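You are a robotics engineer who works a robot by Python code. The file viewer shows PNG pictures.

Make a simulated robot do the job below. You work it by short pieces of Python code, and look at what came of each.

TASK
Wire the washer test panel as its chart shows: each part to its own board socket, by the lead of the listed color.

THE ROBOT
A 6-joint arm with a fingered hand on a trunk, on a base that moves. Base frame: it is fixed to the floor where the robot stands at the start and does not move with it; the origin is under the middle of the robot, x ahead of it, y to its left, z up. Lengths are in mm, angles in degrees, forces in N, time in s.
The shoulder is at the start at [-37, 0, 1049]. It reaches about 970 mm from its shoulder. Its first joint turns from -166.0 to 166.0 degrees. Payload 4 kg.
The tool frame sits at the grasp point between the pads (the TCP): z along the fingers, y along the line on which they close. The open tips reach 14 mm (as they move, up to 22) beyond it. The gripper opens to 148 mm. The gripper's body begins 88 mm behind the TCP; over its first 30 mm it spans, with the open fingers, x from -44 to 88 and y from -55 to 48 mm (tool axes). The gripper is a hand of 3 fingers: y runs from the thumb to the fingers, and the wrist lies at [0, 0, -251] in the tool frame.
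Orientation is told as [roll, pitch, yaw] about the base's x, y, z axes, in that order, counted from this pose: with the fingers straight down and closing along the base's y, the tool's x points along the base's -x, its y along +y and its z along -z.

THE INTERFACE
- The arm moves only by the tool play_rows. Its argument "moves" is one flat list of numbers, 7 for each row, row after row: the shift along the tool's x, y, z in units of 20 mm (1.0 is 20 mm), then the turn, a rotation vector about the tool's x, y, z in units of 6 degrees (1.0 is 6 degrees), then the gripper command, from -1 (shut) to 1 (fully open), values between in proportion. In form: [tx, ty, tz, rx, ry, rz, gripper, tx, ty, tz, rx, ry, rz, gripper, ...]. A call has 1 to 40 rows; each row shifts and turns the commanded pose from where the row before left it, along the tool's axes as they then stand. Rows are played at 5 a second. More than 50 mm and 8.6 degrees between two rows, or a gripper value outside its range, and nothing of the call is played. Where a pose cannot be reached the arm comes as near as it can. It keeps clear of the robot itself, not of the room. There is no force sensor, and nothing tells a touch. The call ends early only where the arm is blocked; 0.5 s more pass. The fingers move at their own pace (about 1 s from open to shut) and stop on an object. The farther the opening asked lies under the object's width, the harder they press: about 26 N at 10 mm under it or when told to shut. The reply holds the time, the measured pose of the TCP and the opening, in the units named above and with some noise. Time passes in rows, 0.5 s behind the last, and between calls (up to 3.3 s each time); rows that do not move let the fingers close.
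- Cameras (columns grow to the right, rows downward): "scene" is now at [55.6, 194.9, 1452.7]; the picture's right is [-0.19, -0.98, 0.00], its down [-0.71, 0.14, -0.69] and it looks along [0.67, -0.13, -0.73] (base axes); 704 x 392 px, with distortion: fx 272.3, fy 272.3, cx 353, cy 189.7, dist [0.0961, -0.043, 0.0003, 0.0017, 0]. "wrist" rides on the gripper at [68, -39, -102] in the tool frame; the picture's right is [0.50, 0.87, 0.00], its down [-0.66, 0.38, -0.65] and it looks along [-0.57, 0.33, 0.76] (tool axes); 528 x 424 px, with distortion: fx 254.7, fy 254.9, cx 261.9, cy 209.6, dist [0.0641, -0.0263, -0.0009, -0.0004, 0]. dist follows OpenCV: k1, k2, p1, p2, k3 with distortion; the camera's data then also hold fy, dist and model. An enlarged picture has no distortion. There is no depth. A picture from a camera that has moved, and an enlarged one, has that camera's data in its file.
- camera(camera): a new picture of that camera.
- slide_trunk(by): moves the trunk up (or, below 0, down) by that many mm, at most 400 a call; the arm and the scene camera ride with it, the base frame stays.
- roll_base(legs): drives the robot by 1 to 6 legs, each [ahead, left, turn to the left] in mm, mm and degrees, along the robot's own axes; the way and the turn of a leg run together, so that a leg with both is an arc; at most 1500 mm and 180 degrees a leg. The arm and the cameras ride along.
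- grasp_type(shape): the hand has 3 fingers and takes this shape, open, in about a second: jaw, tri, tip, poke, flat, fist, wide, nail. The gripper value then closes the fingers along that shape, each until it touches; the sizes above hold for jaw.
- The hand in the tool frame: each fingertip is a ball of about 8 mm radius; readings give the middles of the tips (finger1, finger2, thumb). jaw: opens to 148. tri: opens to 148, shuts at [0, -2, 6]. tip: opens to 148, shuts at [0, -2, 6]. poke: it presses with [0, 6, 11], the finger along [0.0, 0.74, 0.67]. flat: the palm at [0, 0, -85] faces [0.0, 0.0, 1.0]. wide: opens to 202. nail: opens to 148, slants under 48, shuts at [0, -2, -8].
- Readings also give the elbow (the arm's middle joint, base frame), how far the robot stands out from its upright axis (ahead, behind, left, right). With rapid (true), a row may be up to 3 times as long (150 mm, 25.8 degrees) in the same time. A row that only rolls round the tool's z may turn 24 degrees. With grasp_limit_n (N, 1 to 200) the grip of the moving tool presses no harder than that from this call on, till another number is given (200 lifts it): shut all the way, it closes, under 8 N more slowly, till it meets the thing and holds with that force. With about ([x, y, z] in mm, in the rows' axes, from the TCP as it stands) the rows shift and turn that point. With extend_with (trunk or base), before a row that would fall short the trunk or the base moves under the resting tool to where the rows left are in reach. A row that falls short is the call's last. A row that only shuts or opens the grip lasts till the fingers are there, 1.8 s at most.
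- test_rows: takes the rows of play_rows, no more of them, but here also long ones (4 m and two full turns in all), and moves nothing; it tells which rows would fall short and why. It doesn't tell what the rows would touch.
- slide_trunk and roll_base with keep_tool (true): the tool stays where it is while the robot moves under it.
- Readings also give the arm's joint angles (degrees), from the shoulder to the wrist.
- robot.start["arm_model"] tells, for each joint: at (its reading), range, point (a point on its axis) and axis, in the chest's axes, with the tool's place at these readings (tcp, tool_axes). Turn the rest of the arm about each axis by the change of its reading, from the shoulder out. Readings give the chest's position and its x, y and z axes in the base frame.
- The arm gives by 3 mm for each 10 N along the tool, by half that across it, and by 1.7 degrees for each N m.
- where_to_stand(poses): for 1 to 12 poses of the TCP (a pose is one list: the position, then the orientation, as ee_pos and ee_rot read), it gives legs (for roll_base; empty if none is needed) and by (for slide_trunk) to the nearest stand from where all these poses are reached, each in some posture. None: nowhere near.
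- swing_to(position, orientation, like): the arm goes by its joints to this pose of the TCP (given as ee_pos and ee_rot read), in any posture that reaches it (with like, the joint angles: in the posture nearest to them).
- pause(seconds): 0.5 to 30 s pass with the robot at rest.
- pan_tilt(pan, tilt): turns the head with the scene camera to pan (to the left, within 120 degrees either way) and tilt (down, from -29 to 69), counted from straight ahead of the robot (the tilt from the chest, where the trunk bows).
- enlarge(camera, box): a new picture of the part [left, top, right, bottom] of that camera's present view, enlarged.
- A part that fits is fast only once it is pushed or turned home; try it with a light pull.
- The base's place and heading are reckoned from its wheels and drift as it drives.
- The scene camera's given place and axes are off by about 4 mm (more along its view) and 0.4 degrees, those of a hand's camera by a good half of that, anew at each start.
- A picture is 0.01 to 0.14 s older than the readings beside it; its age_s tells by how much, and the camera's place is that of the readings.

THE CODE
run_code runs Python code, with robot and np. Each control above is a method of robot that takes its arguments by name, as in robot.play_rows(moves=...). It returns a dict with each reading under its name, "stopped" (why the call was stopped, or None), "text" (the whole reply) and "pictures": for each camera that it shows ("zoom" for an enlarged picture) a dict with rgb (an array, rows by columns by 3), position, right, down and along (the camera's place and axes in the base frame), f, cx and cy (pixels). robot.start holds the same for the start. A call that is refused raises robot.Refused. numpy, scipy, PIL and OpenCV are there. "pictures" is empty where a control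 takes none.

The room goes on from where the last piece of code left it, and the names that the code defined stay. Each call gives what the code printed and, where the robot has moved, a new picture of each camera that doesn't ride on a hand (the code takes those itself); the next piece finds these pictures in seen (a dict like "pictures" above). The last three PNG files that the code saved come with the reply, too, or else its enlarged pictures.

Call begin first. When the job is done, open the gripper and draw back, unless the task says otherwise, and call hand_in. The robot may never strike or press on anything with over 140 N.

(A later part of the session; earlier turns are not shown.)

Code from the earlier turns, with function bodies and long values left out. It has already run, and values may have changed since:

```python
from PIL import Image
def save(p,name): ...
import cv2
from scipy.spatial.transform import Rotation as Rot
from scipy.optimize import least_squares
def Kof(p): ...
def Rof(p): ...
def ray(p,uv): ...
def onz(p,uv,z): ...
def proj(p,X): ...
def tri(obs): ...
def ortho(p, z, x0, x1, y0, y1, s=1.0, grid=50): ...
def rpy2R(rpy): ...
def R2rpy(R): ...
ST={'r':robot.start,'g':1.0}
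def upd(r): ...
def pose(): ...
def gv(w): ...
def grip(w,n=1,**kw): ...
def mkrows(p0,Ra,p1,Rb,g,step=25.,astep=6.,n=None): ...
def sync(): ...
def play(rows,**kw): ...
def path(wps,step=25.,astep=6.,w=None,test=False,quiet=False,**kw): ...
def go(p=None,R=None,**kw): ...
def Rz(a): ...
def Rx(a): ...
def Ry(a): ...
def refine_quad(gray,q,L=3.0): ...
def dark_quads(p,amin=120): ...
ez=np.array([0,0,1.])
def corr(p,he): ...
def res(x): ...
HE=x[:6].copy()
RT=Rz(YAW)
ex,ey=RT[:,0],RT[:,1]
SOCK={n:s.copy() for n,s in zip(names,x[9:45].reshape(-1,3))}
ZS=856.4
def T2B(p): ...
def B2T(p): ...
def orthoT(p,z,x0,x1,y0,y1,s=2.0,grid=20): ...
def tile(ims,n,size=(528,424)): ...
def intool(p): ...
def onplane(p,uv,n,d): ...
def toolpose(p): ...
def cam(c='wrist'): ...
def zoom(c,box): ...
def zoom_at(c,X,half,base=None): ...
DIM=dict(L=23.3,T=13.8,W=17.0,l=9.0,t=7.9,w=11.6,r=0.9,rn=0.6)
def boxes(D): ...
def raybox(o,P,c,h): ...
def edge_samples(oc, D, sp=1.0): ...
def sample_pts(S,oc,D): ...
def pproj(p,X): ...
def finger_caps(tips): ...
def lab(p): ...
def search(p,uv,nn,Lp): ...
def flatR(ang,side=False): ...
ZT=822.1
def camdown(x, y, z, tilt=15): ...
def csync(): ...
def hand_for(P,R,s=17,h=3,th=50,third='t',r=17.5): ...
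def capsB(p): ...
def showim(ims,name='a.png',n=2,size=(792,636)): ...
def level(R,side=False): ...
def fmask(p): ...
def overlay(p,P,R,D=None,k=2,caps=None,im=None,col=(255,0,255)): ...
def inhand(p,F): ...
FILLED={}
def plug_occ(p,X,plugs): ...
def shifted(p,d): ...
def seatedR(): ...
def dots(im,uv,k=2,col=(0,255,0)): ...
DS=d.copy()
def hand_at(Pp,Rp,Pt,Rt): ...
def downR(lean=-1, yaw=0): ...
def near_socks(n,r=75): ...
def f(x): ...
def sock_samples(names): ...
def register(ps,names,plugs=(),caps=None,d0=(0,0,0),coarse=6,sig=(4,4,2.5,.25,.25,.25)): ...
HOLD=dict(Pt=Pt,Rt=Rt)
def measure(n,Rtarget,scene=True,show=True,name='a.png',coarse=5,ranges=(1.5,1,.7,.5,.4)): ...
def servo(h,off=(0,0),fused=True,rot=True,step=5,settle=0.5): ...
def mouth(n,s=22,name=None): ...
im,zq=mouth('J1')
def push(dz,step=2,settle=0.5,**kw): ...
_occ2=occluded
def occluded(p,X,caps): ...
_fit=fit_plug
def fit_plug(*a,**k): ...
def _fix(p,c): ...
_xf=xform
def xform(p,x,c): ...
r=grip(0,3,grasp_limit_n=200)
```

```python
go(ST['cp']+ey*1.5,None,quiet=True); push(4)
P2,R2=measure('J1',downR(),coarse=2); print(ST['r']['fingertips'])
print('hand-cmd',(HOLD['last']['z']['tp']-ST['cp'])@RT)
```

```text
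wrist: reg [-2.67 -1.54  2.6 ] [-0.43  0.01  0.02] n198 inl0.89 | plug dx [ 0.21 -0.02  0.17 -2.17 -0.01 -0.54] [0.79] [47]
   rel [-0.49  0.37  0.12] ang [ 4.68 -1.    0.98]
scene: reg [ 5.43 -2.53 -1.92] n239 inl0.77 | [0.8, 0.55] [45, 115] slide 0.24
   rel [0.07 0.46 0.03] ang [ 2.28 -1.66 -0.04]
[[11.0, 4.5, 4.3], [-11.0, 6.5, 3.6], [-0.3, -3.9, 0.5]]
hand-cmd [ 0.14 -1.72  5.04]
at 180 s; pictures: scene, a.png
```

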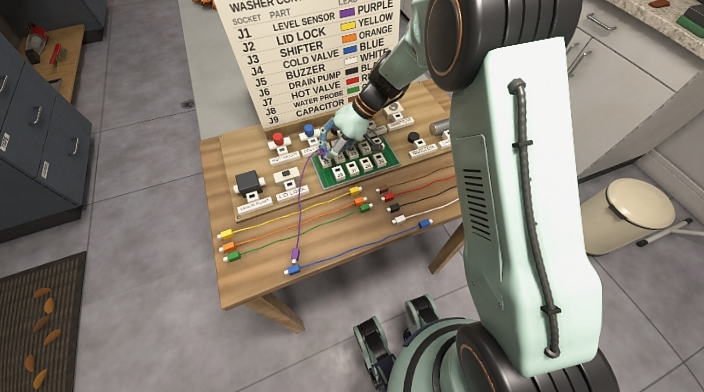

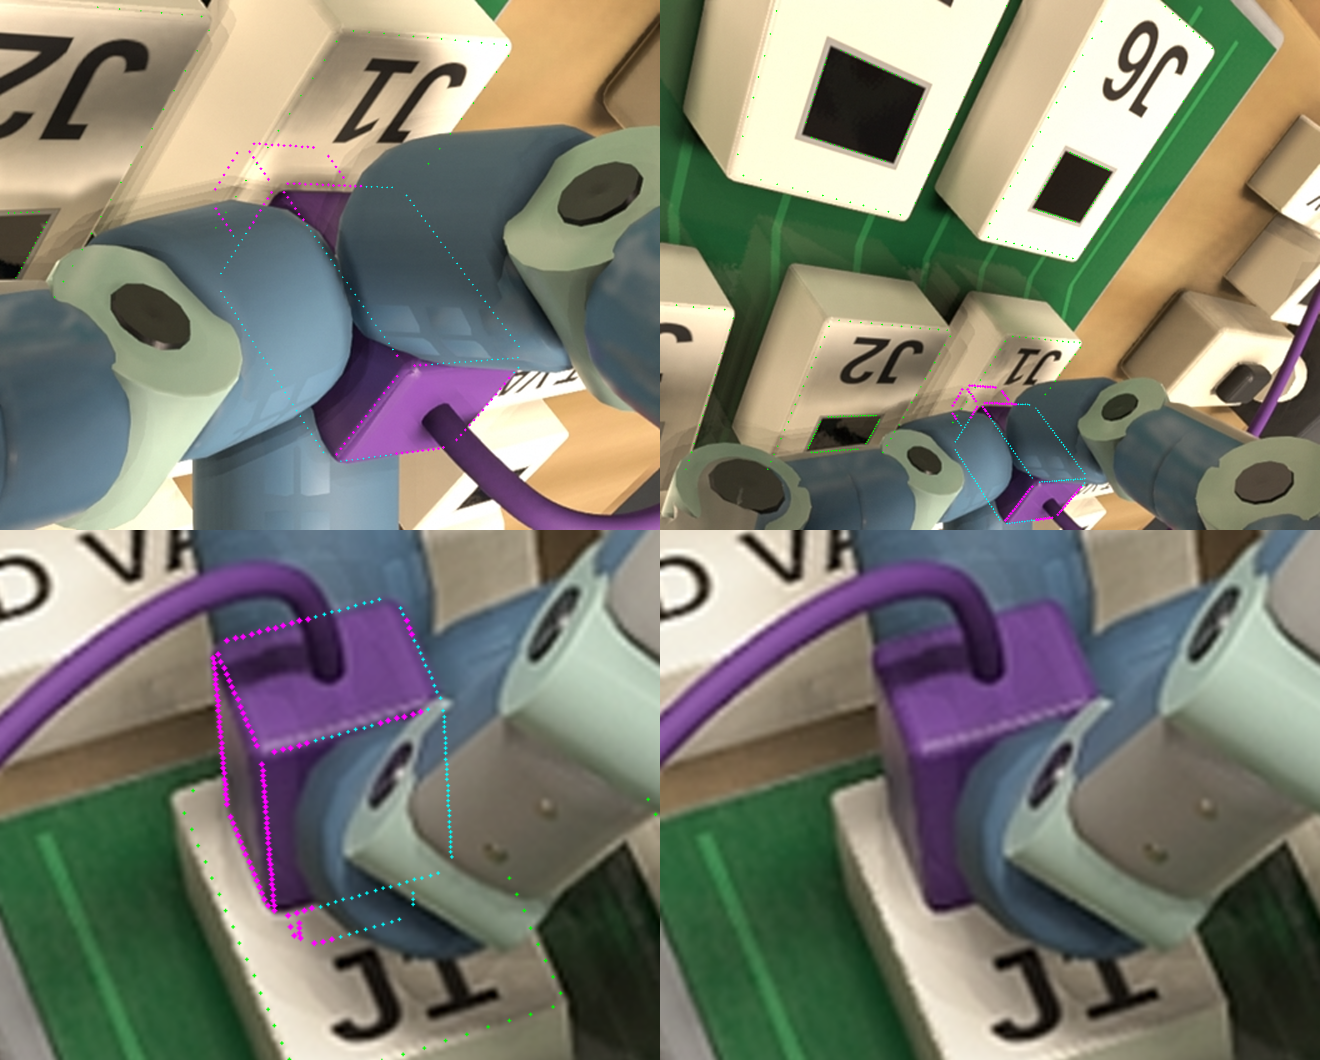

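```python
push(2)
P2,R2=measure('J1',downR(),coarse=2,show=False); e=(HOLD['last']['z']['tp']-ST['cp']); print('hand-cmd',e@RT)
go(ST['cp']+e*[1,1,1],None,step=3,quiet=True); upd(robot.pause(seconds=0.5))
P2,R2=measure('J1',downR(),coarse=2,show=False); e=(HOLD['last']['z']['tp']-ST['cp']); print('hand-cmd',e@RT)
push(-2.5)
P2,R2=measure('J1',downR(),coarse=2); e=(HOLD['last']['z']['tp']-ST['cp']); print('hand-cmd',e@RT)
```

```text
wrist: reg [-2.66 -1.54  2.58] [-0.38  0.03  0.04] n194 inl0.91 | plug dx [-0.12  0.24  0.2   1.11 -2.69  0.09] [0.75] [55]
   rel [-0.26  0.21  0.03] ang [ 2.09 -1.08 -0.16]
scene: reg [ 5.42 -2.5  -1.98] n238 inl0.77 | [0.83, 0.53] [46, 116] slide 0.53
   rel [0.19 0.47 0.01] ang [ 2.21 -2.03 -0.58]
hand-cmd [ 0.12 -1.71  6.82]
wrist: reg [-1.68 -1.56  1.93] [-0.39 -0.    0.  ] n198 inl0.94 | plug dx [ 1.37  0.95 -0.58  0.05 -0.12  0.86] [0.84] [51]
   rel [ 0.81  0.96 -0.37] ang [ 1.64 -1.7  -0.2 ]
scene: reg [ 5.33 -2.45 -1.96] n245 inl0.81 | [0.88, 0.55] [41, 110] slide 0.30
   rel [ 0.25  0.47 -0.09] ang [ 2.   -1.5  -0.38]
hand-cmd [0.17 0.22 1.01]
wrist: reg [-1.91 -1.46  1.69] [-0.37 -0.07  0.09] n197 inl0.94 | plug dx [ 0.83 -0.25 -0.24  0.34  0.26 -1.43] [0.72] [40]
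   rel [ 0.5   1.58 -0.54] ang [ 1.91 -0.21 -0.52]
scene: reg [ 5.4  -2.55 -1.88] n249 inl0.80 | [0.73, 0.54] [45, 98] slide -0.93
   rel [ 0.39  1.35 -0.6 ] ang [ 1.81 -0.64 -0.39]
hand-cmd [ 0.1   0.57 -0.82]
at 183 s; pictures: scene, a.png
```

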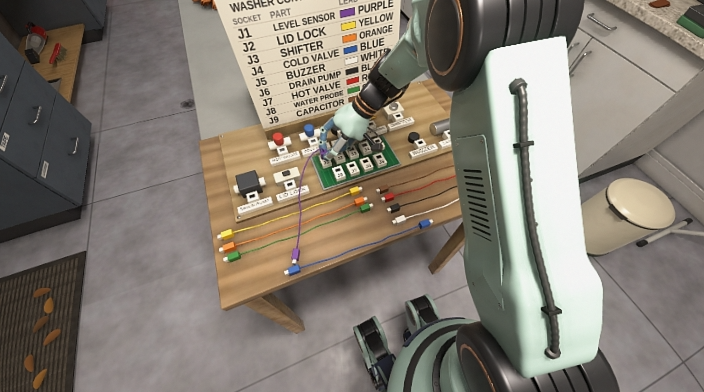

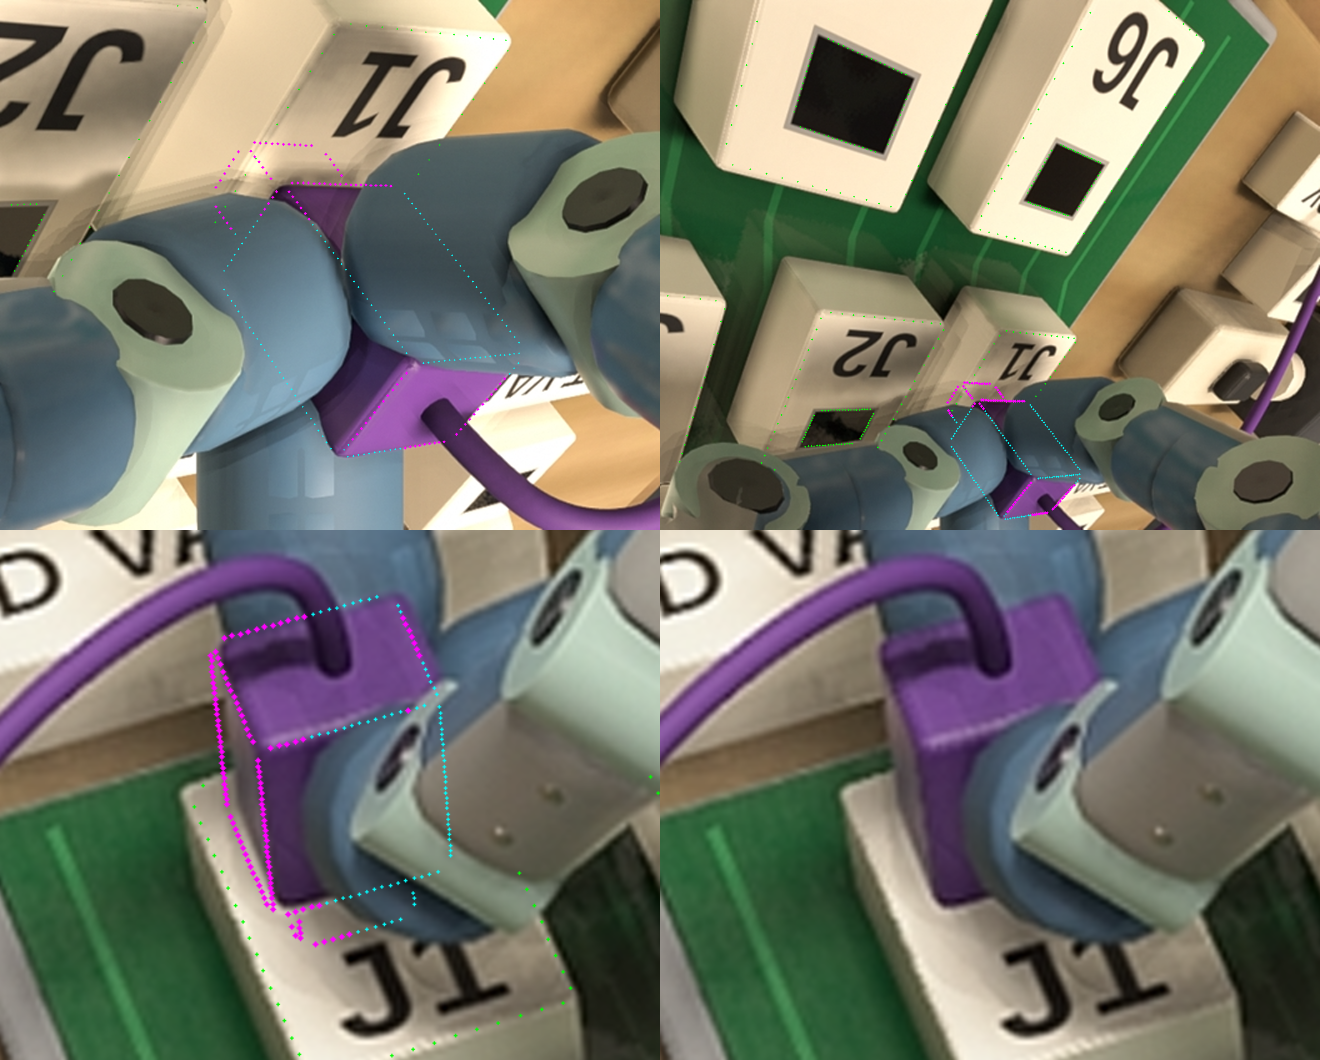

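```python
push(1.5)
r=grip(30,5); print(r['gripper_width'],r['fingertips'])
go(ST['cp']-ST['cR'][:,2]*30,None,step=6)
FILLED['J1']='purple'; ST['sock']=None
zq=zoom_at('wrist',SOCK['J1']+[0,0,10],60)
go(ST['cp']+ez*60-ey*40,None,step=15)
zs=zoom_at('scene',T2B([-110,110,840]),130)
showim([zq]); save(zs,'b.png')
```

```text
29.2 [[20.2, 10.6, 5.6], [-20.1, 11.1, 5.9], [-0.6, -18.9, 3.8]]
at [674.9 250.3 894.5] err [ 2.73  1.39 -1.62] [ 0.07 -0.03  0.1 ] w 32.8 q [11.5, 31.1, 0.0, 93.2, 46.8, 62.4, -128.7]
at [679.3 209.7 955.1] err [ 3.76  0.65 -1.02] [ 0.07 -0.03  0.1 ] w 31.0 q [16.0, 27.3, 0.0, 88.9, 43.2, 70.9, -125.4]
at 189 s; pictures: scene, a.png, b.png
```

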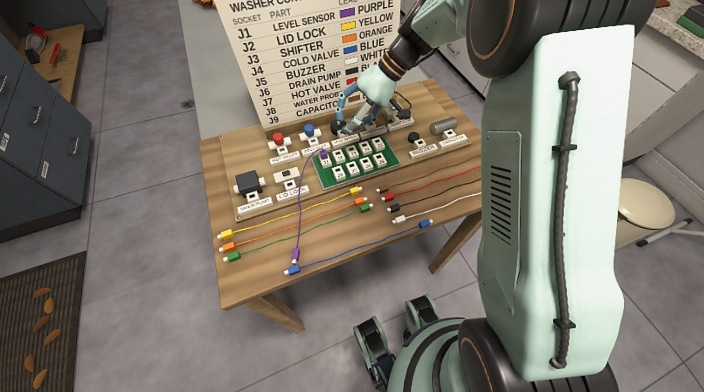

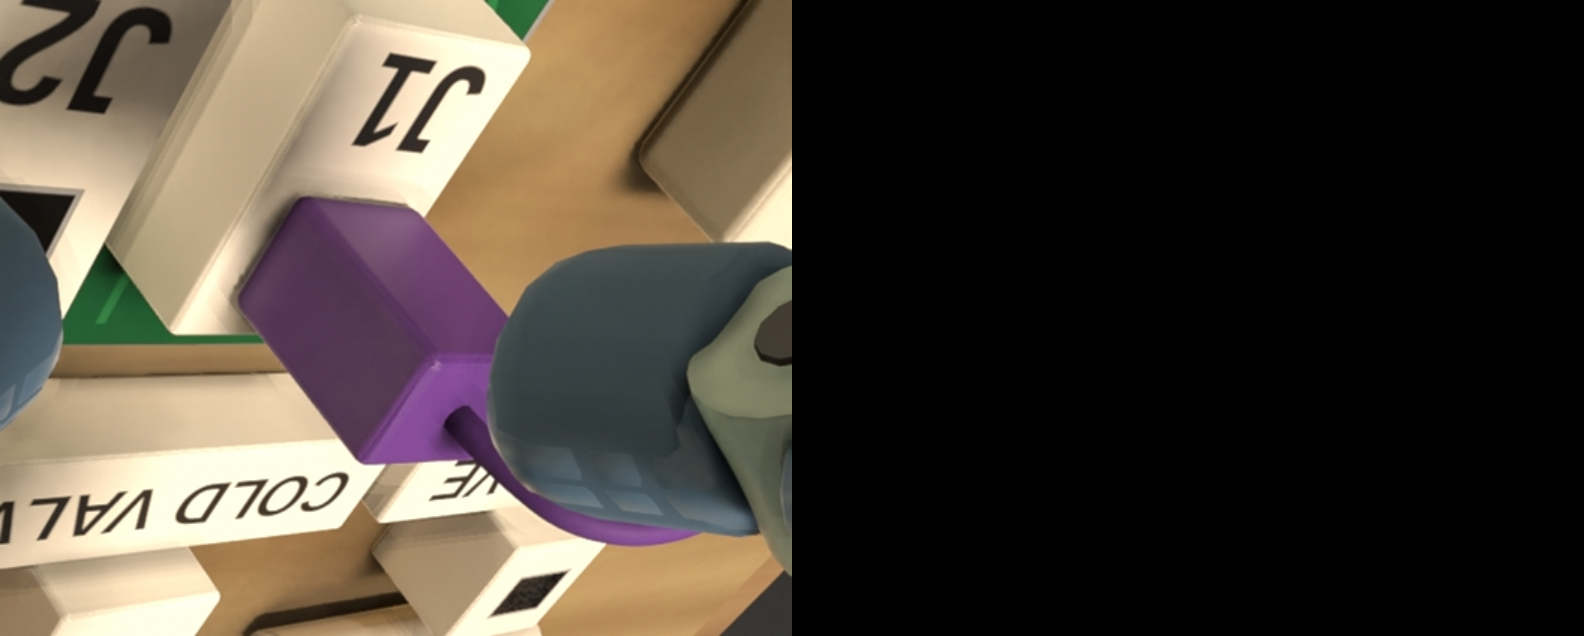

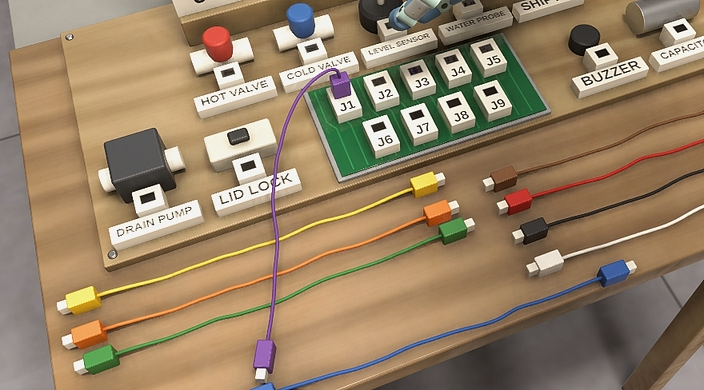

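```python
def coarse_flat(p,P,R,rng=6,st=1.0,yr=12,ys=3,caps=None):
    L=lab(p); sc=p['f']/np.linalg.norm(P-p['position']); sg=max(0.8,0.4*st*sc)
    Lb=cv2.GaussianBlur(L,(0,0),sg)*np.array([1,1.8,1.8],np.float32)
    gx=cv2.Sobel(Lb,cv2.CV_32F,1,0)/8*sg*2.5; gy=cv2.Sobel(Lb,cv2.CV_32F,0,1)/8*sg*2.5; H,W=L.shape[:2]
    g=np.arange(-rng,rng+.01,st); D=np.array([a*ex+b*ey for a in g for b in g]); best=(-1,)
    for yaw in np.arange(-yr,yr+.01,ys):
        Q=Rz(yaw)@R; Pc=P-R[:,0]*8+Q[:,0]*8; oc=(p['position']-Pc)@Q; S=edge_samples(oc,DIM,1.5); A,Dv=sample_pts(S,oc,DIM); X=Pc+A@Q.T
        uv=pproj(p,X); t=pproj(p,X+Dv@Q.T*0.1)-uv; t/=np.linalg.norm(t,axis=1)[:,None]; w=np.where(S[:,5]>0,0.4,1)
        U=np.round(pproj(p,(X[None]+D[:,None]).reshape(-1,3))).astype(int).reshape(len(D),len(X),2)
        u=np.clip(U[...,0],0,W-1);v=np.clip(U[...,1],0,H-1)
        gn=np.linalg.norm(-gx[v,u]*t[None,:,1,None]+gy[v,u]*t[None,:,0,None],axis=2); gt=np.linalg.norm(gx[v,u]*t[None,:,0,None]+gy[v,u]*t[None,:,1,None],axis=2)
        val=np.clip(gn-gt,0,30)
        if caps is not None: val=val*(fmask(p)[v,u]==0)
        s=(val*w).sum(1)/w.sum(); i=np.argmax(s)
        if s[i]>best[0]: best=(s[i],Pc+D[i],Q)
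    return best[1],best[2]
def lying(x,y,az,side=False,z0=None):
    z0=ZT if z0 is None else z0
    return T2B([x,y,z0+(DIM['T'] if side else DIM['W'])/2]),flatR(az,side)
def azim(R): a=R[:,0]@RT; return np.degrees(np.arctan2(a[1],a[0]))
def scene_zoom(X,half): return shifted(zoom_at('scene',X,half),DS)
def scene_ortho(x0,x1,y0,y1,z=836,s=3):
    b=cam('scene'); uv=proj(b,[T2B([a,c,z]) for a in(x0,x1) for c in(y0,y1)]); lo=np.maximum(uv.min(0)-3,0); hi=np.minimum(uv.max(0)+3,[704,392])
    zs=shifted(zoom('scene',[*lo,*hi]),DS); return orthoT(zs,z,x0,x1,y0,y1,s,20)
DS=RT@np.array([5.4,-2.5,-1.9])
Image.fromarray(scene_ortho(-290,-90,130,390,s=4)).save('a.png')
```

```text
at 189 s; pictures: a.png
```

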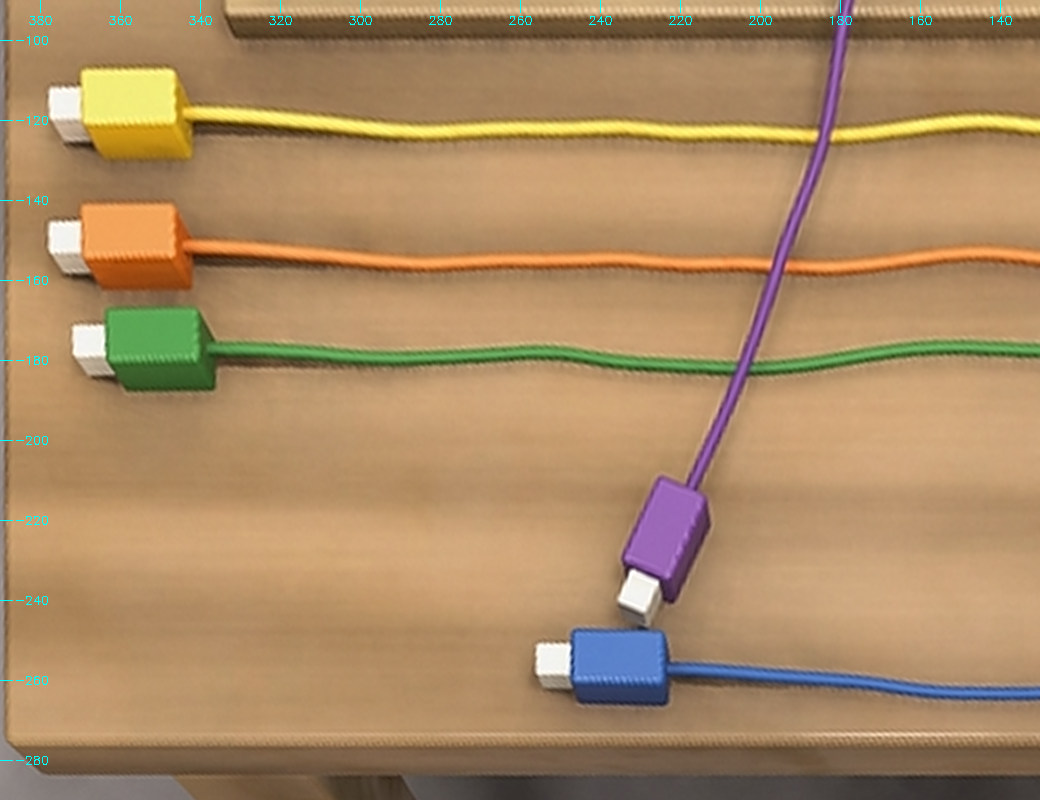

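```python
AM=robot.start['arm_model']; JI=[0,1,3,4,5,6]
def fk(q,pts=False):
    T=np.eye(4); P=[]
    for i in JI:
        a=np.array(AM['axis'][i]);a=a/np.linalg.norm(a);p=np.array(AM['point'][i]); P.append(T[:3,:3]@p+T[:3,3])
        M=np.eye(4);M[:3,:3]=Rot.from_rotvec(a*np.radians(q[JI.index(i)]-AM['at'][i])).as_matrix();M[:3,3]=p-M[:3,:3]@p;T=T@M
    C=np.array(ST['r']['chest axes']).T; c=np.array(ST['r']['chest position'])
    p=c+C@(T[:3,:3]@np.array(AM['tcp'])+T[:3,3]); R=C@T[:3,:3]@np.array(AM['tool_axes']).T
    return (p,R,[c+C@a for a in P]) if pts else (p,R)
def qnow(): return np.array(ST['r']['joint angles'])[JI]
def ik(p,R,q0):
    def f(q):
        a,B=fk(q); return np.concatenate([(a-p)/3,np.degrees(Rot.from_matrix(B@R.T).as_rotvec())])
    s=least_squares(f,q0,method='lm'); return s.x,np.linalg.norm(s.fun)
LIM=np.array([AM['range'][i] for i in JI])
def check(wps,verbose=True):
    q=qnow(); p,R=ST['cp'],ST['cR']; Q=[]; bad=False
    for a,B in wps:
        B=R if B is None else B; a=p if a is None else np.array(a,float)
        rv=Rot.from_matrix(R.T@B).as_rotvec(); n=max(1,int(np.ceil(max(np.linalg.norm(a-p)/50,np.degrees(np.linalg.norm(rv))/15))))
        for t in np.arange(1,n+1)/n:
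            q,e=ik(p+(a-p)*t,R@Rot.from_rotvec(rv*t).as_matrix(),q); Q.append(q); bad|=e>0.5
        p,R=a,B
    Q=np.array(Q); m=min((Q-LIM[:,0]).min(),(LIM[:,1]-Q).min())
    ok=(not bad) and m>2 and Q[:,4].min()>8
    if verbose or not ok: print('check',ok,'min',Q.min(0).round(),'max',Q.max(0).round(),'end',q.round())
    return ok
def handR(psi,tau): return RT@Rz(psi)@Ry(tau)@rpy2R([0,0,90])
def psitau(R):
    Rr=RT.T@R; xa=Rr[:,0]; psi=np.degrees(np.arctan2(xa[1],xa[0]))+90
    psi=(psi+350)%360-350; d=Rz(psi)[:,0]; return psi,np.degrees(np.arctan2(-Rr[:,2]@d,-Rr[2,2]))
def transit(p1,R1,zsafe,n=6,psi1=None):
    p0,Ra=ST['cp'],ST['cR']; a0=psitau(Ra); a1=psitau(R1)
    if psi1 is not None: a1=(psi1,a1[1])
    A=np.array([p0[0],p0[1],max(p0[2],zsafe)]);B=np.array([p1[0],p1[1],max(p1[2],zsafe)]); w=[(A,Ra)]
    for t in np.arange(1,n)/n: w.append((A+(B-A)*t,handR(a0[0]+(a1[0]-a0[0])*t,a0[1]+(a1[1]-a0[1])*t)))
    return w+[(B,R1),(np.array(p1),R1)]
csync(); print(fk(qnow())[0],ST['cp'],psitau(ST['cR']))
def scene_fit(x,y,az,side=False,z0=None,rng=6,yr=15):
    P,R=lying(x,y,az,side,z0); zs=scene_zoom(P-R[:,0]*8,58)
    P,R=coarse_flat(zs,P,R,rng=rng,yr=yr)
    sg=(3,0.3,3,1,6,1) if side else (3,3,0.3,1,1,6)
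    F=fit_plug([zs],P,R,sig=sg,ranges=(1.5,1,1)); print('scene fit',B2T(F['P']),azim(F['R']).round(1),F['inl'])
    u=(pproj(zs,(F['P']-F['R'][:,0]*8)[None])[0]*3).astype(int); im=cv2.copyMakeBorder(overlay(zs,F['P'],F['R'],k=3),300,300,300,300,cv2.BORDER_CONSTANT)
    return F['P'],F['R'],im[u[1]+300-212:u[1]+300+212,u[0]+300-264:u[0]+300+264]
P,R,im=scene_fit(-234,228,158); showim([im],n=1,size=(528,424))
hp,hR=hand_for(P,level(R)); hv=hp-R[:,0]*25+ez*22
wps=transit(hv,hR,960); check(wps); print(psitau(hR))
```

```text
[679.94 208.98 955.25] [677.22 209.05 954.94] (np.float64(-91.78998033066762), np.float64(38.72094635088783))
scene fit [-233.8   228.7   830.48] 155.7 [0.7]
check True min [ -20.    9.   89.   -5.   45. -125.] max [ 16.  37. 109.  43.  90.  30.] end [-15.  37.  96.  27.  81.  25.]
(np.float64(-204.31064903088316), np.float64(-50.0))
at 189 s; pictures: a.png
```

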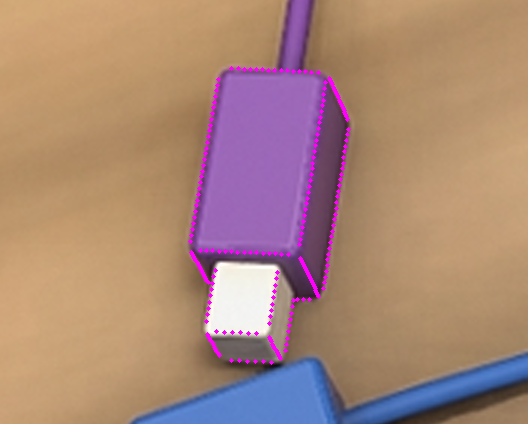

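```python
PK={}
def hover(P,R,s=16.5,h=3.5,th=50,w=30,zsafe=960,side=False,psi1=None,back=25,up=22,move=True):
    hp,hR=hand_for(P,level(R),s=s,h=h,th=th); hv=hp-level(R)[:,0]*back+ez*up
    if move:
        csync(); wps=transit(hv,hR,zsafe,psi1=psi1)
        if not check(wps,False): raise RuntimeError('plan')
        path(wps[:-1],step=35,astep=8,w=w,quiet=True); path(wps[-1:],step=15,quiet=True)
    upd(robot.pause(seconds=0.6)); b=cam()
    zz=zoom_at('wrist',P-R[:,0]*8,62,b); caps=capsB(zz); ST['sock']=None
    P1,R1=coarse_flat(zz,P,R,rng=6,yr=6,ys=2,caps=caps)
    F=fit_plug([zz],P1,R1,sig=((3,1.5,3,1,3,1) if side else (3,3,1.5,1,1,3)),ranges=(1.5,1,.7,.5),caps=[caps])
    print('hover fit',B2T(F['P']),azim(F['R']).round(1),F['inl'],F['n'],'vs prior',(F['P']-P)@RT)
    PK.update(P=F['P'],R=F['R'],z=zz,s=s,h=h,th=th,side=side)
    return [b,overlay(zz,F['P'],F['R'],caps=caps)]
def descend():
    zz=PK['z']; ST['cp'],ST['cR']=zz['tp'].copy(),zz['tR'].copy(); P,R=PK['P'],PK['R']; Rl=level(R)
    hp,hR=hand_for(P,Rl,s=PK['s'],h=PK['h'],th=PK['th'])
    path([(hp-Rl[:,0]*4+ez*12,hR),(hp,hR)],step=8,quiet=True); upd(robot.pause(seconds=0.5))
    z=zoom('wrist',[185,105,345,233]); caps=capsB(z)
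    F=fit_plug([z],z['tp']+z['tR']@hR.T@(P-hp),z['tR']@hR.T@R,sig=(2,2,1.0,2,2,3),ranges=(2,1.5,1,.7,.5),caps=[caps])
    Pt,Rt=inhand(z,F); pin=np.array([0,8.75,6.]); Rl2=z['tR'].T@level(F['R'])
    print('pinch point in plug (a,n,up)',(pin-Pt)@Rl2,F['inl']); PK.update(Pt=Pt,Rt=Rt,Rl=Rl2,pin=(pin-Pt)@Rl2)
    return [overlay(z,F['P'],F['R'],caps=caps)]
def hand_fit(Pt,Rt,ranges=(3,2,1.2,.8,.5,.5),sig=(3,1,3,4,10,4)):
    zz=zoom('wrist',[205,130,325,226]); caps=capsB(zz); ST['sock']=None
    F=fit_plug([zz],zz['tp']+zz['tR']@Pt,zz['tR']@Rt,sig=sig,ranges=ranges,caps=[caps])
    HOLD['Pt'],HOLD['Rt']=inhand(zz,F); a=HOLD['Rt'][:,0]
    print('in hand',HOLD['Pt'],'theta',np.degrees(np.arctan2(a[2],-a[1])).round(1),'a',a,'n',HOLD['Rt'][:,1],F['inl'],F['n'],ST['r']['fingertips'])
    return [overlay(zz,F['P'],F['R'],caps=caps)]
def close_lift(up=30,lim=200):
    grip(15,4,grasp_limit_n=lim); r=grip(0,5); print('closed',r['gripper_width'],r['fingertips'])
    go(ST['cp']+ez*up,None,step=8,quiet=True); upd(robot.pause(seconds=0.5))
    return hand_fit(PK['Pt']+np.array([0,-3.5,0.]),PK['Rt'])
ims=hover(P,R); ims+=descend(); showim(ims,n=3,size=(528,424))
```

```text
hover fit [-238.82  232.13  828.49] 155.1 [0.88] [195] vs prior [-5.01  3.42 -1.99]
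pinch point in plug (a,n,up) [-16.55   0.15   2.98] [0.78]
at 198 s; pictures: scene, a.png
```

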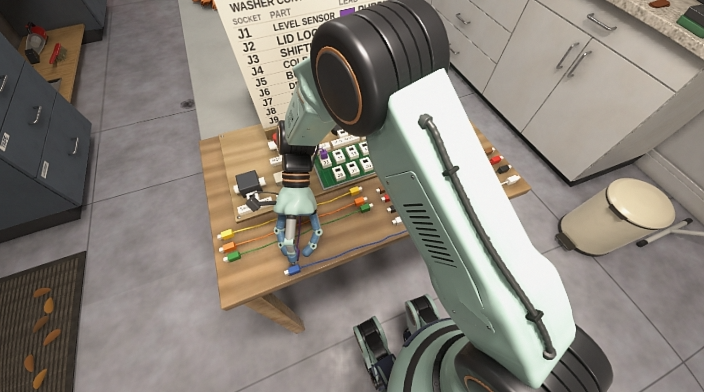

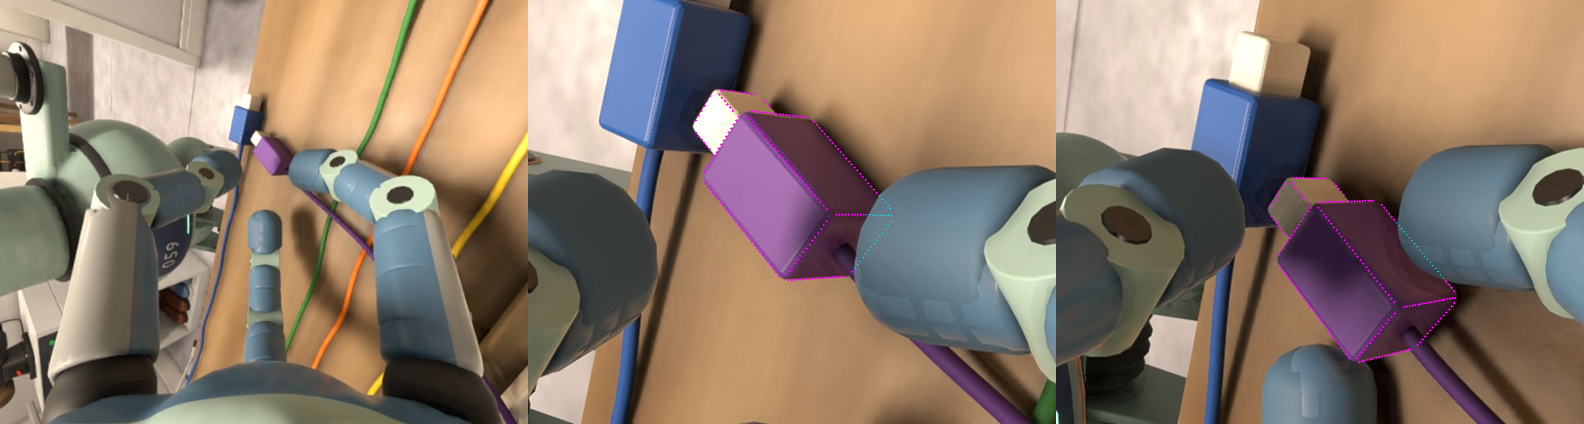

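```python
ims=close_lift(); showim(ims,n=1)
def pw(x,y,z,psi,pitch=90):
    # plug waypoint: front face at table-frame place, nose pitched down, u leaning toward azimuth psi
    return hand_at(T2B([x,y,z]),RT@Rz(psi)@Ry(pitch),HOLD['Pt'],HOLD['Rt'])
csync()
wps=[pw(-190,220,900,155,20),pw(-150,215,915,165,90),pw(-50,240,920,215),pw(50,220,920,270),pw(85,140,915,270),pw(82,60,910,270),pw(68,0,895,270)]
check(wps)
```

```text
closed 9.2 [[12.3, 6.3, 3.8], [-11.8, 5.7, 5.1], [-0.1, -4.0, 3.8]]
in hand [ 0.02 -2.43 21.06] theta 56.3 a [-0.04 -0.55  0.83] n [-1.    0.03 -0.03] [0.4] [116] [[12.3, 6.3, 3.8], [-11.8, 5.7, 5.1], [0.0, -3.4, 3.7]]
check False min [ -47.    5.   66. -144.  -76.   29.] max [ 14.  41. 132.  26.  76. 133.] end [  14.   41.   67. -144.  -76.   64.]
at 204 s; pictures: scene, a.png
```

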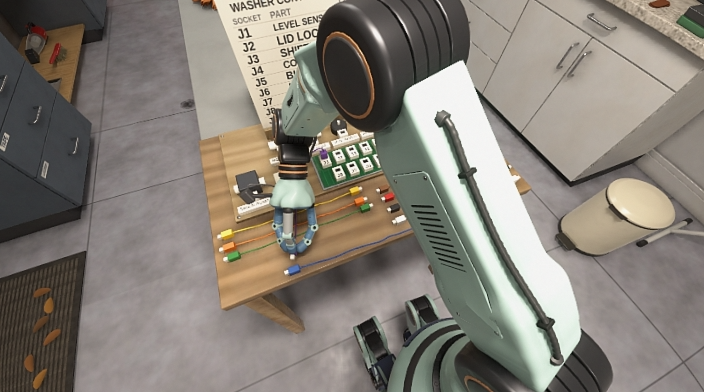

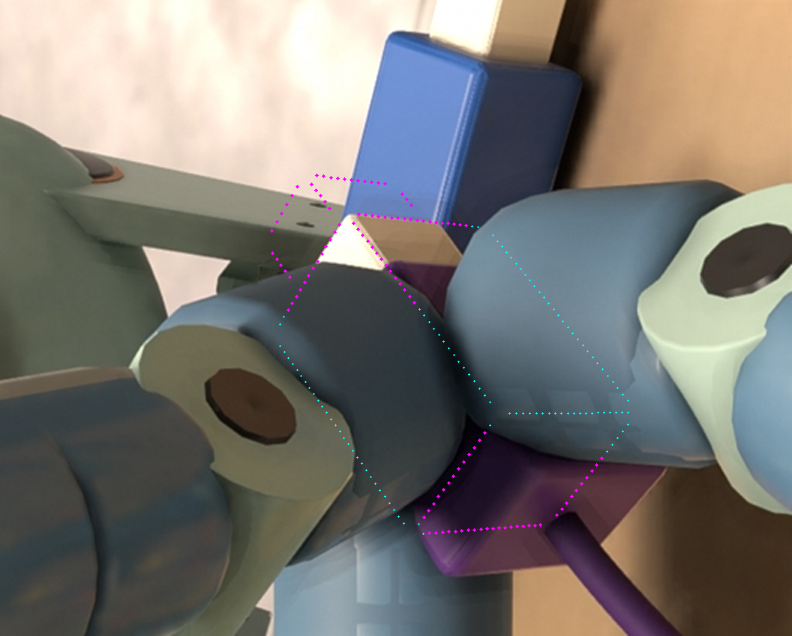

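```python
def coarse_gen(p,P,R,D,rots,caps=None,st=0.8,piv=12):
    L=lab(p); sc=p['f']/np.linalg.norm(P-p['position']); sg=max(0.8,0.35*st*sc)
    Lb=cv2.GaussianBlur(L,(0,0),sg)*np.array([1,1.8,1.8],np.float32)
    gx=cv2.Sobel(Lb,cv2.CV_32F,1,0)/8*sg*2.5; gy=cv2.Sobel(Lb,cv2.CV_32F,0,1)/8*sg*2.5; H,W=L.shape[:2]; out=[]
    m=fmask(p)>0
    for Qr in rots:
        Q=Qr@R; Pc=P-R[:,0]*piv+Q[:,0]*piv; oc=(p['position']-Pc)@Q; S=edge_samples(oc,DIM,1.0); A,Dv=sample_pts(S,oc,DIM); X=Pc+A@Q.T
        uv=pproj(p,X); t=pproj(p,X+Dv@Q.T*0.1)-uv; t/=np.linalg.norm(t,axis=1)[:,None]; w=np.where(S[:,5]>0,0.6,1)
        U=np.round(pproj(p,(X[None]+D[:,None]).reshape(-1,3))).astype(int).reshape(len(D),len(X),2)
        u=np.clip(U[...,0],0,W-1);v=np.clip(U[...,1],0,H-1)
        gn=np.linalg.norm(-gx[v,u]*t[None,:,1,None]+gy[v,u]*t[None,:,0,None],axis=2); gt=np.linalg.norm(gx[v,u]*t[None,:,0,None]+gy[v,u]*t[None,:,1,None],axis=2)
        val=(np.clip(gn-2*gt,0,10)-2.5)*~m[v,u]
        s=(val*w).sum(1); i=np.argmax(s); out.append((s[i],Pc+D[i],Q))
    out.sort(key=lambda a:-a[0]); return out
def hand_fit(Pt,Rt,rng=8,dth=20):
    zz=zoom('wrist',[205,130,325,226]); caps=capsB(zz); ST['sock']=None; tR=zz['tR']
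    Pt=np.array(Pt); Pt[0]=-0.3; a=Rt[:,0].copy(); a[0]=0; a/=np.linalg.norm(a); n=np.array([np.sign(Rt[0,1]),0,0.]) if abs(Rt[0,1])>0.7 else None
    if n is not None: Rt=np.stack([a,n,np.cross(a,n)],1)
    else: u=np.array([np.sign(Rt[0,2]),0,0.]); Rt=np.stack([a,np.cross(u,a),u],1)
    g=np.arange(-rng,rng+.01,0.7); D=np.array([tR@[0,y,z_] for y in g for z_ in g])
    rots=[Rot.from_rotvec(tR[:,0]*np.radians(t)).as_matrix() for t in np.arange(-dth,dth+.1,2.5)]
    c=coarse_gen(zz,zz['tp']+tR@Pt,tR@Rt,D,rots)
    Fs=[fit_plug([zz],k[1],k[2],sig=(2,0.7,2,3,5,3),ranges=(1.2,.8,.5,.4),caps=[caps]) for k in c[:3]]
    F=max(Fs,key=lambda F:F['inl'][0]*F['n'][0]**0.5)
    HOLD['Pt'],HOLD['Rt']=inhand(zz,F); a=HOLD['Rt'][:,0]; tips=np.array(ST['r']['fingertips'])
    print('in hand',HOLD['Pt'],'theta',np.degrees(np.arctan2(a[2],-a[1])).round(1),'a',a,'n',HOLD['Rt'][:,1],F['inl'],F['n'],'\n  tips in plug',((tips-HOLD['Pt'])@HOLD['Rt']).round(1).tolist())
    return [overlay(zz,F['P'],F['R'],caps=caps)]
ims=hand_fit(PK['Pt']+np.array([0,-3.5,0.]),PK['Rt'])
zs=zoom_at('scene',ST['cp'],45); showim(ims+[zs['rgb'][:,110:594]])
```

```text
in hand [-1.17  2.35 20.31] theta 56.4 a [-0.01 -0.55  0.83] n [-1.    0.03  0.01] [0.78] [116] 
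  tips in plug [[-16.1, -13.4, 5.5], [-14.4, 10.6, 5.9], [-10.7, -1.5, 13.9]]
at 204 s; pictures: a.png
```

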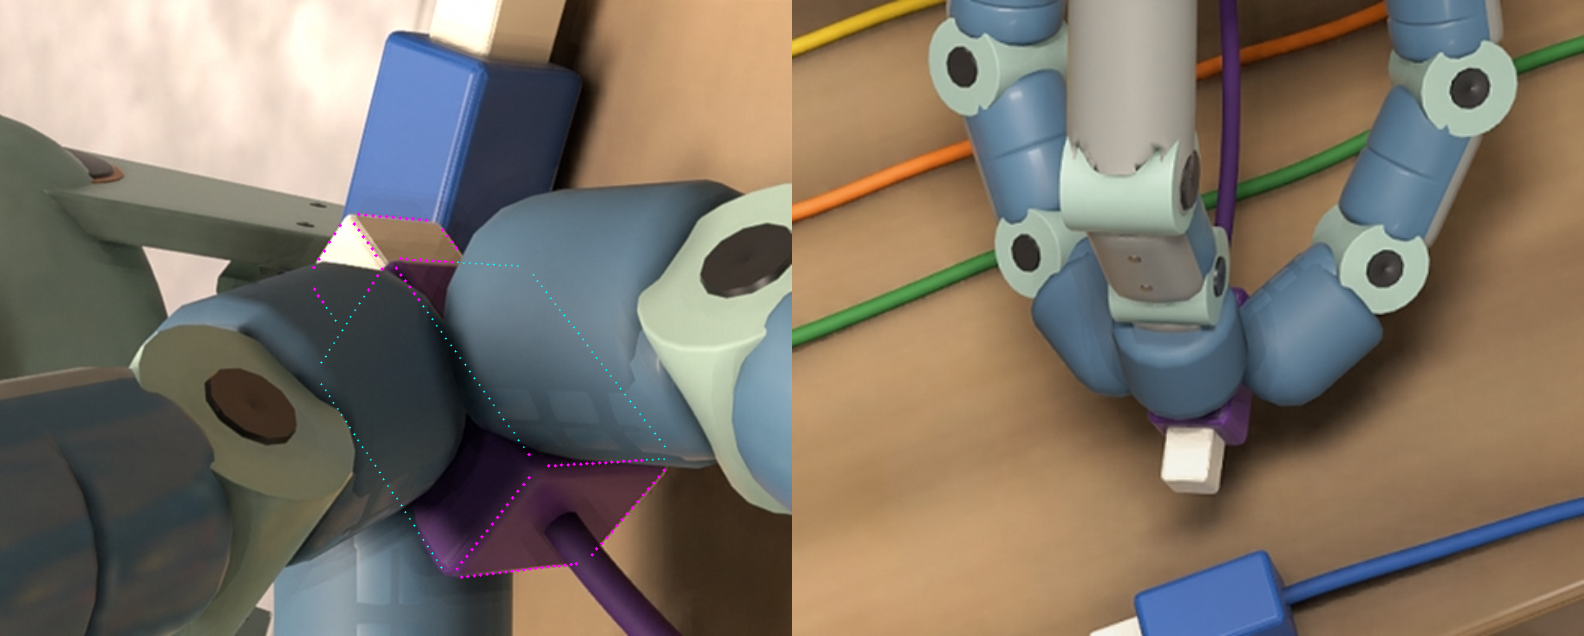

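```python
csync()
wps=[pw(-195,220,890,155,20),pw(-150,215,910,170,52),pw(-50,240,920,225,52),pw(50,220,920,270,56),pw(85,140,915,270,90),pw(82,60,910,270),pw(68,0,895,270)]
assert check(wps)
ims=[]
for i,wp in enumerate(wps):
    path([wp],step=18,astep=6,quiet=True)
    if i in(2,4,6): ims.append(zoom_at('scene',T2B([0,110,870]),100)['rgb'])
showim(ims,n=2,size=(704,390))
```

```text
check True min [ -30.   14.   65.   -7.   53. -118.] max [ 14.  40. 108.  37.  76.  43.] end [  14.   40.   71.   37.   73. -118.]
at 216 s; pictures: scene, a.png
```

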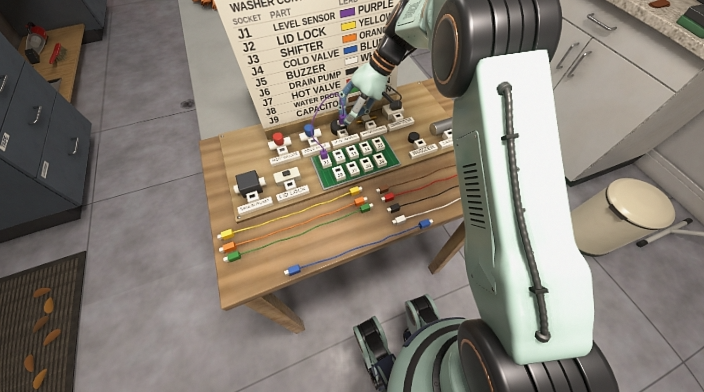

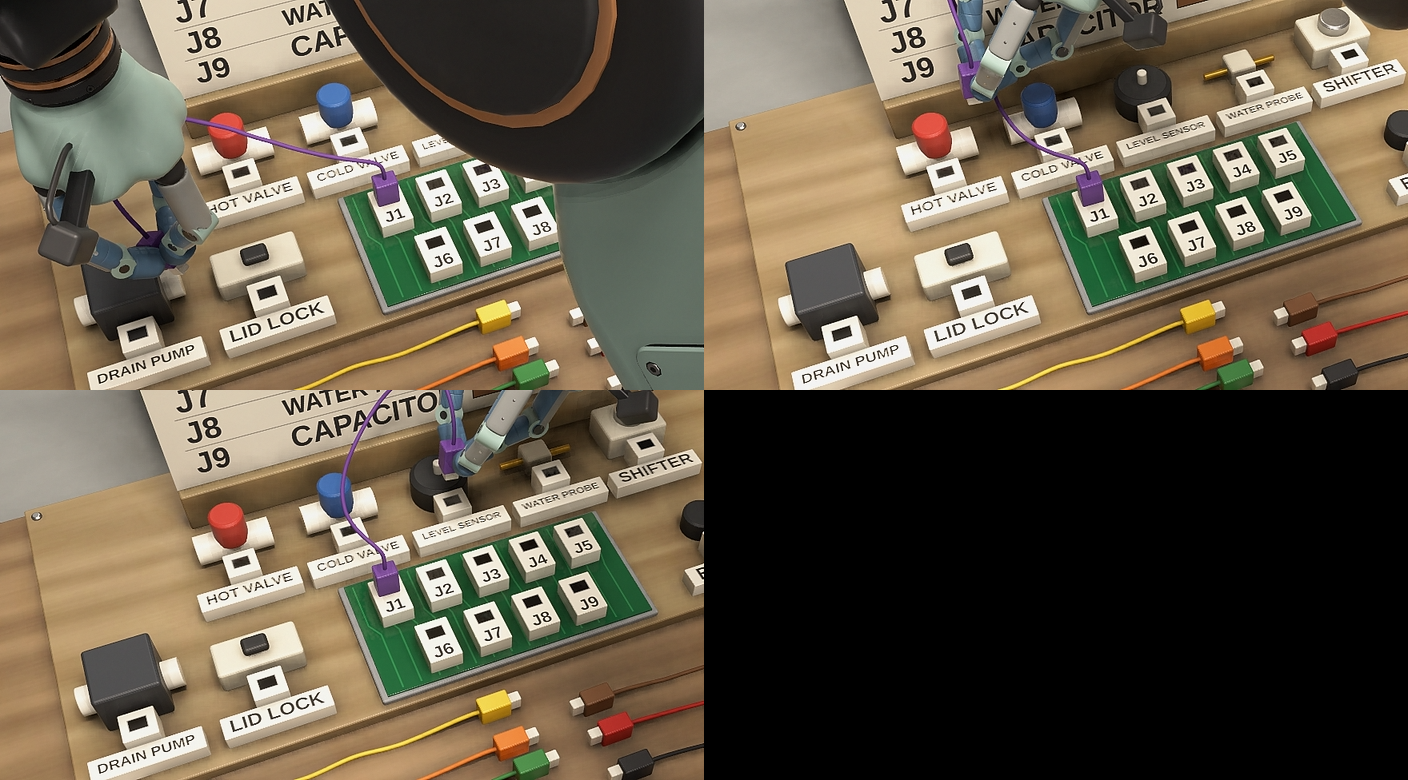

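```python
def approach(n,lean=-1,yaw=0,scene=True):
    Rg=downR(lean,yaw); ST['sock']=n; ST['dw']=RT@np.array([-1.5,-1,1.5]); csync()
    go(*hand_at(SOCK[n]+ez*19,Rg,HOLD['Pt'],HOLD['Rt']),step=10,astep=4,quiet=True); upd(robot.pause(seconds=0.5))
    return measure(n,Rg,scene=scene,coarse=6)
def tiperr():
    L=HOLD['last']; return (L['P']+L['R'][:,0]*DIM['l']-SOCK[L['n']])@RT
approach('LEVEL')
```

```text
wrist: reg [-2.68  0.07  1.53] [-0.01  0.26  0.03] n282 inl0.86 | plug dx [-0.46  0.17 -1.64 -0.51  6.15 -0.67] [0.65] [115]
   rel [-1.78  3.08 20.62] ang [6.03 0.9  0.69]
scene: reg [ 5.98 -2.65 -2.6 ] n342 inl0.70 | [0.42, 0.52] [110, 143] slide 0.60
   rel [-1.09  3.72 20.  ] ang [ 6.72  1.19 -1.78]
at 218 s; pictures: scene, a.png
```

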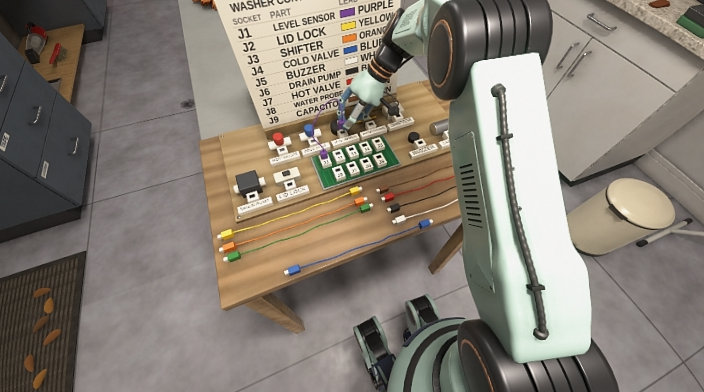

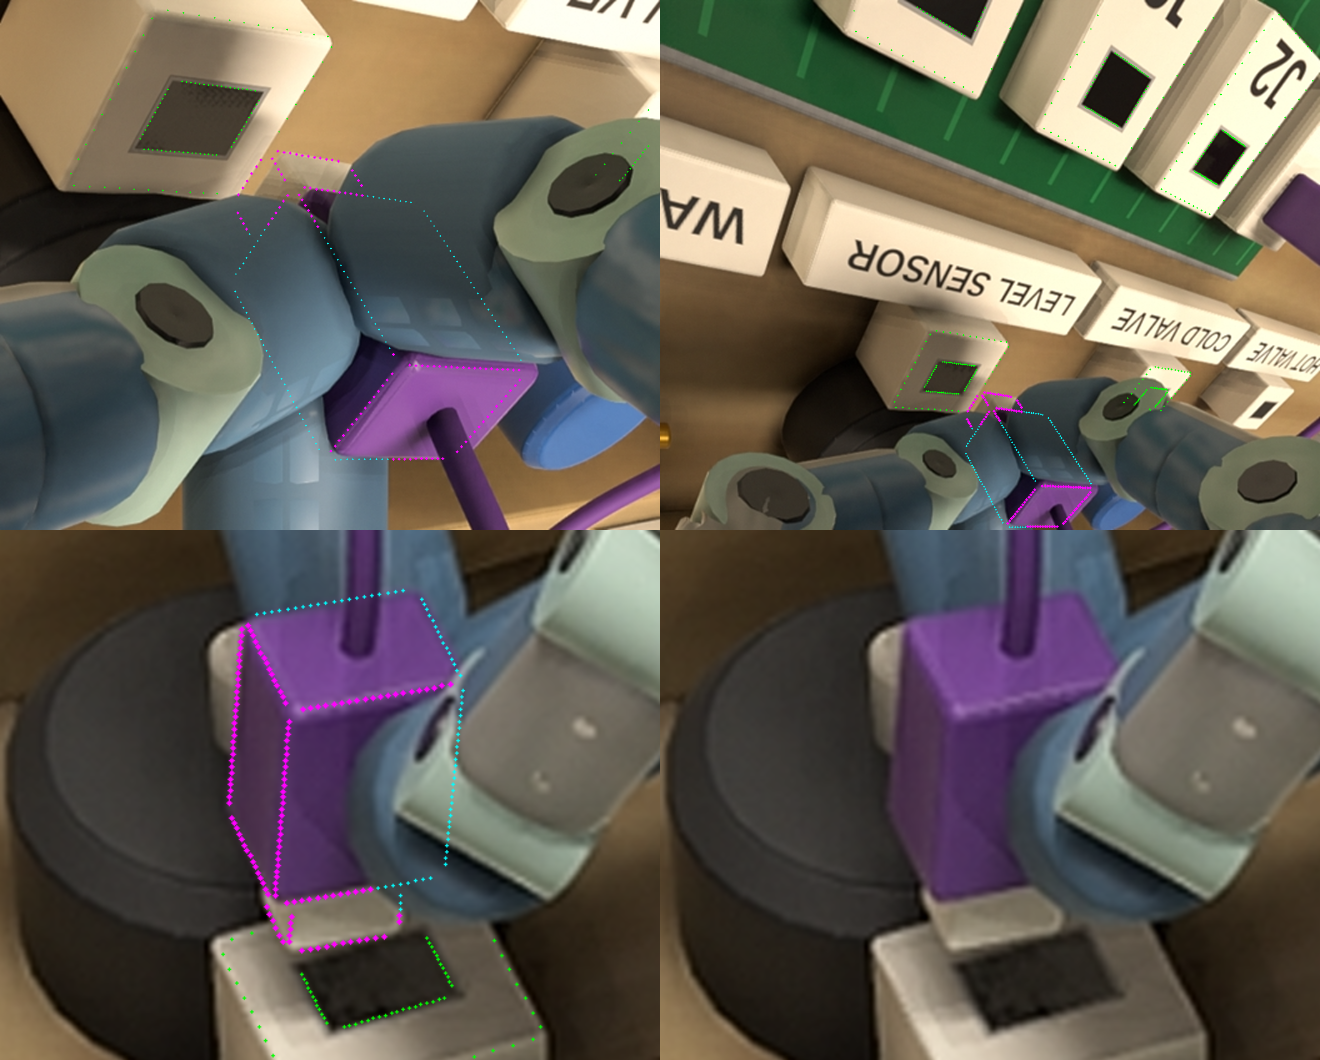

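```python
r=grip(0,3,grasp_limit_n=13); print(r['fingertips'])
measure('LEVEL',downR(),coarse=2,show=False)
servo(12.0)
measure('LEVEL',downR(),coarse=2.5); print(tiperr(),ST['r']['fingertips'])
```

```text
[[12.3, 6.3, 3.8], [-11.7, 6.6, 4.0], [-0.1, -4.2, 2.6]]
wrist: reg [-2.69  0.09  1.45] [-0.02  0.26  0.03] n280 inl0.87 | plug dx [-1.25 -1.17  0.88  0.53 -3.45  0.71] [0.59] [112]
   rel [-2.93  2.08 21.81] ang [2.57 0.2  0.16]
scene: reg [ 5.97 -2.64 -2.59] n342 inl0.70 | [0.61, 0.5] [107, 147] slide 0.36
   rel [-2.43  4.21 21.27] ang [ 6.4   0.36 -1.64]
wrist: reg [-2.14 -0.31  1.28] [0.03 0.02 0.07] n232 inl0.93 | plug dx [ 0.97  0.89 -2.48 -0.63  3.35 -0.49] [0.73] [112]
   rel [ 0.75  0.54 12.37] ang [-0.26  0.05  2.3 ]
scene: reg [ 5.96 -2.72 -2.56] n334 inl0.72 | [0.65, 0.48] [113, 141] slide 0.30
   rel [ 0.51  0.25 12.67] ang [ 0.68 -0.32  1.31]
[0.56 0.35 3.81] [[12.3, 6.3, 3.8], [-12.3, 5.6, 5.5], [-0.1, -4.2, 2.6]]
at 220 s; pictures: scene, a.png
```

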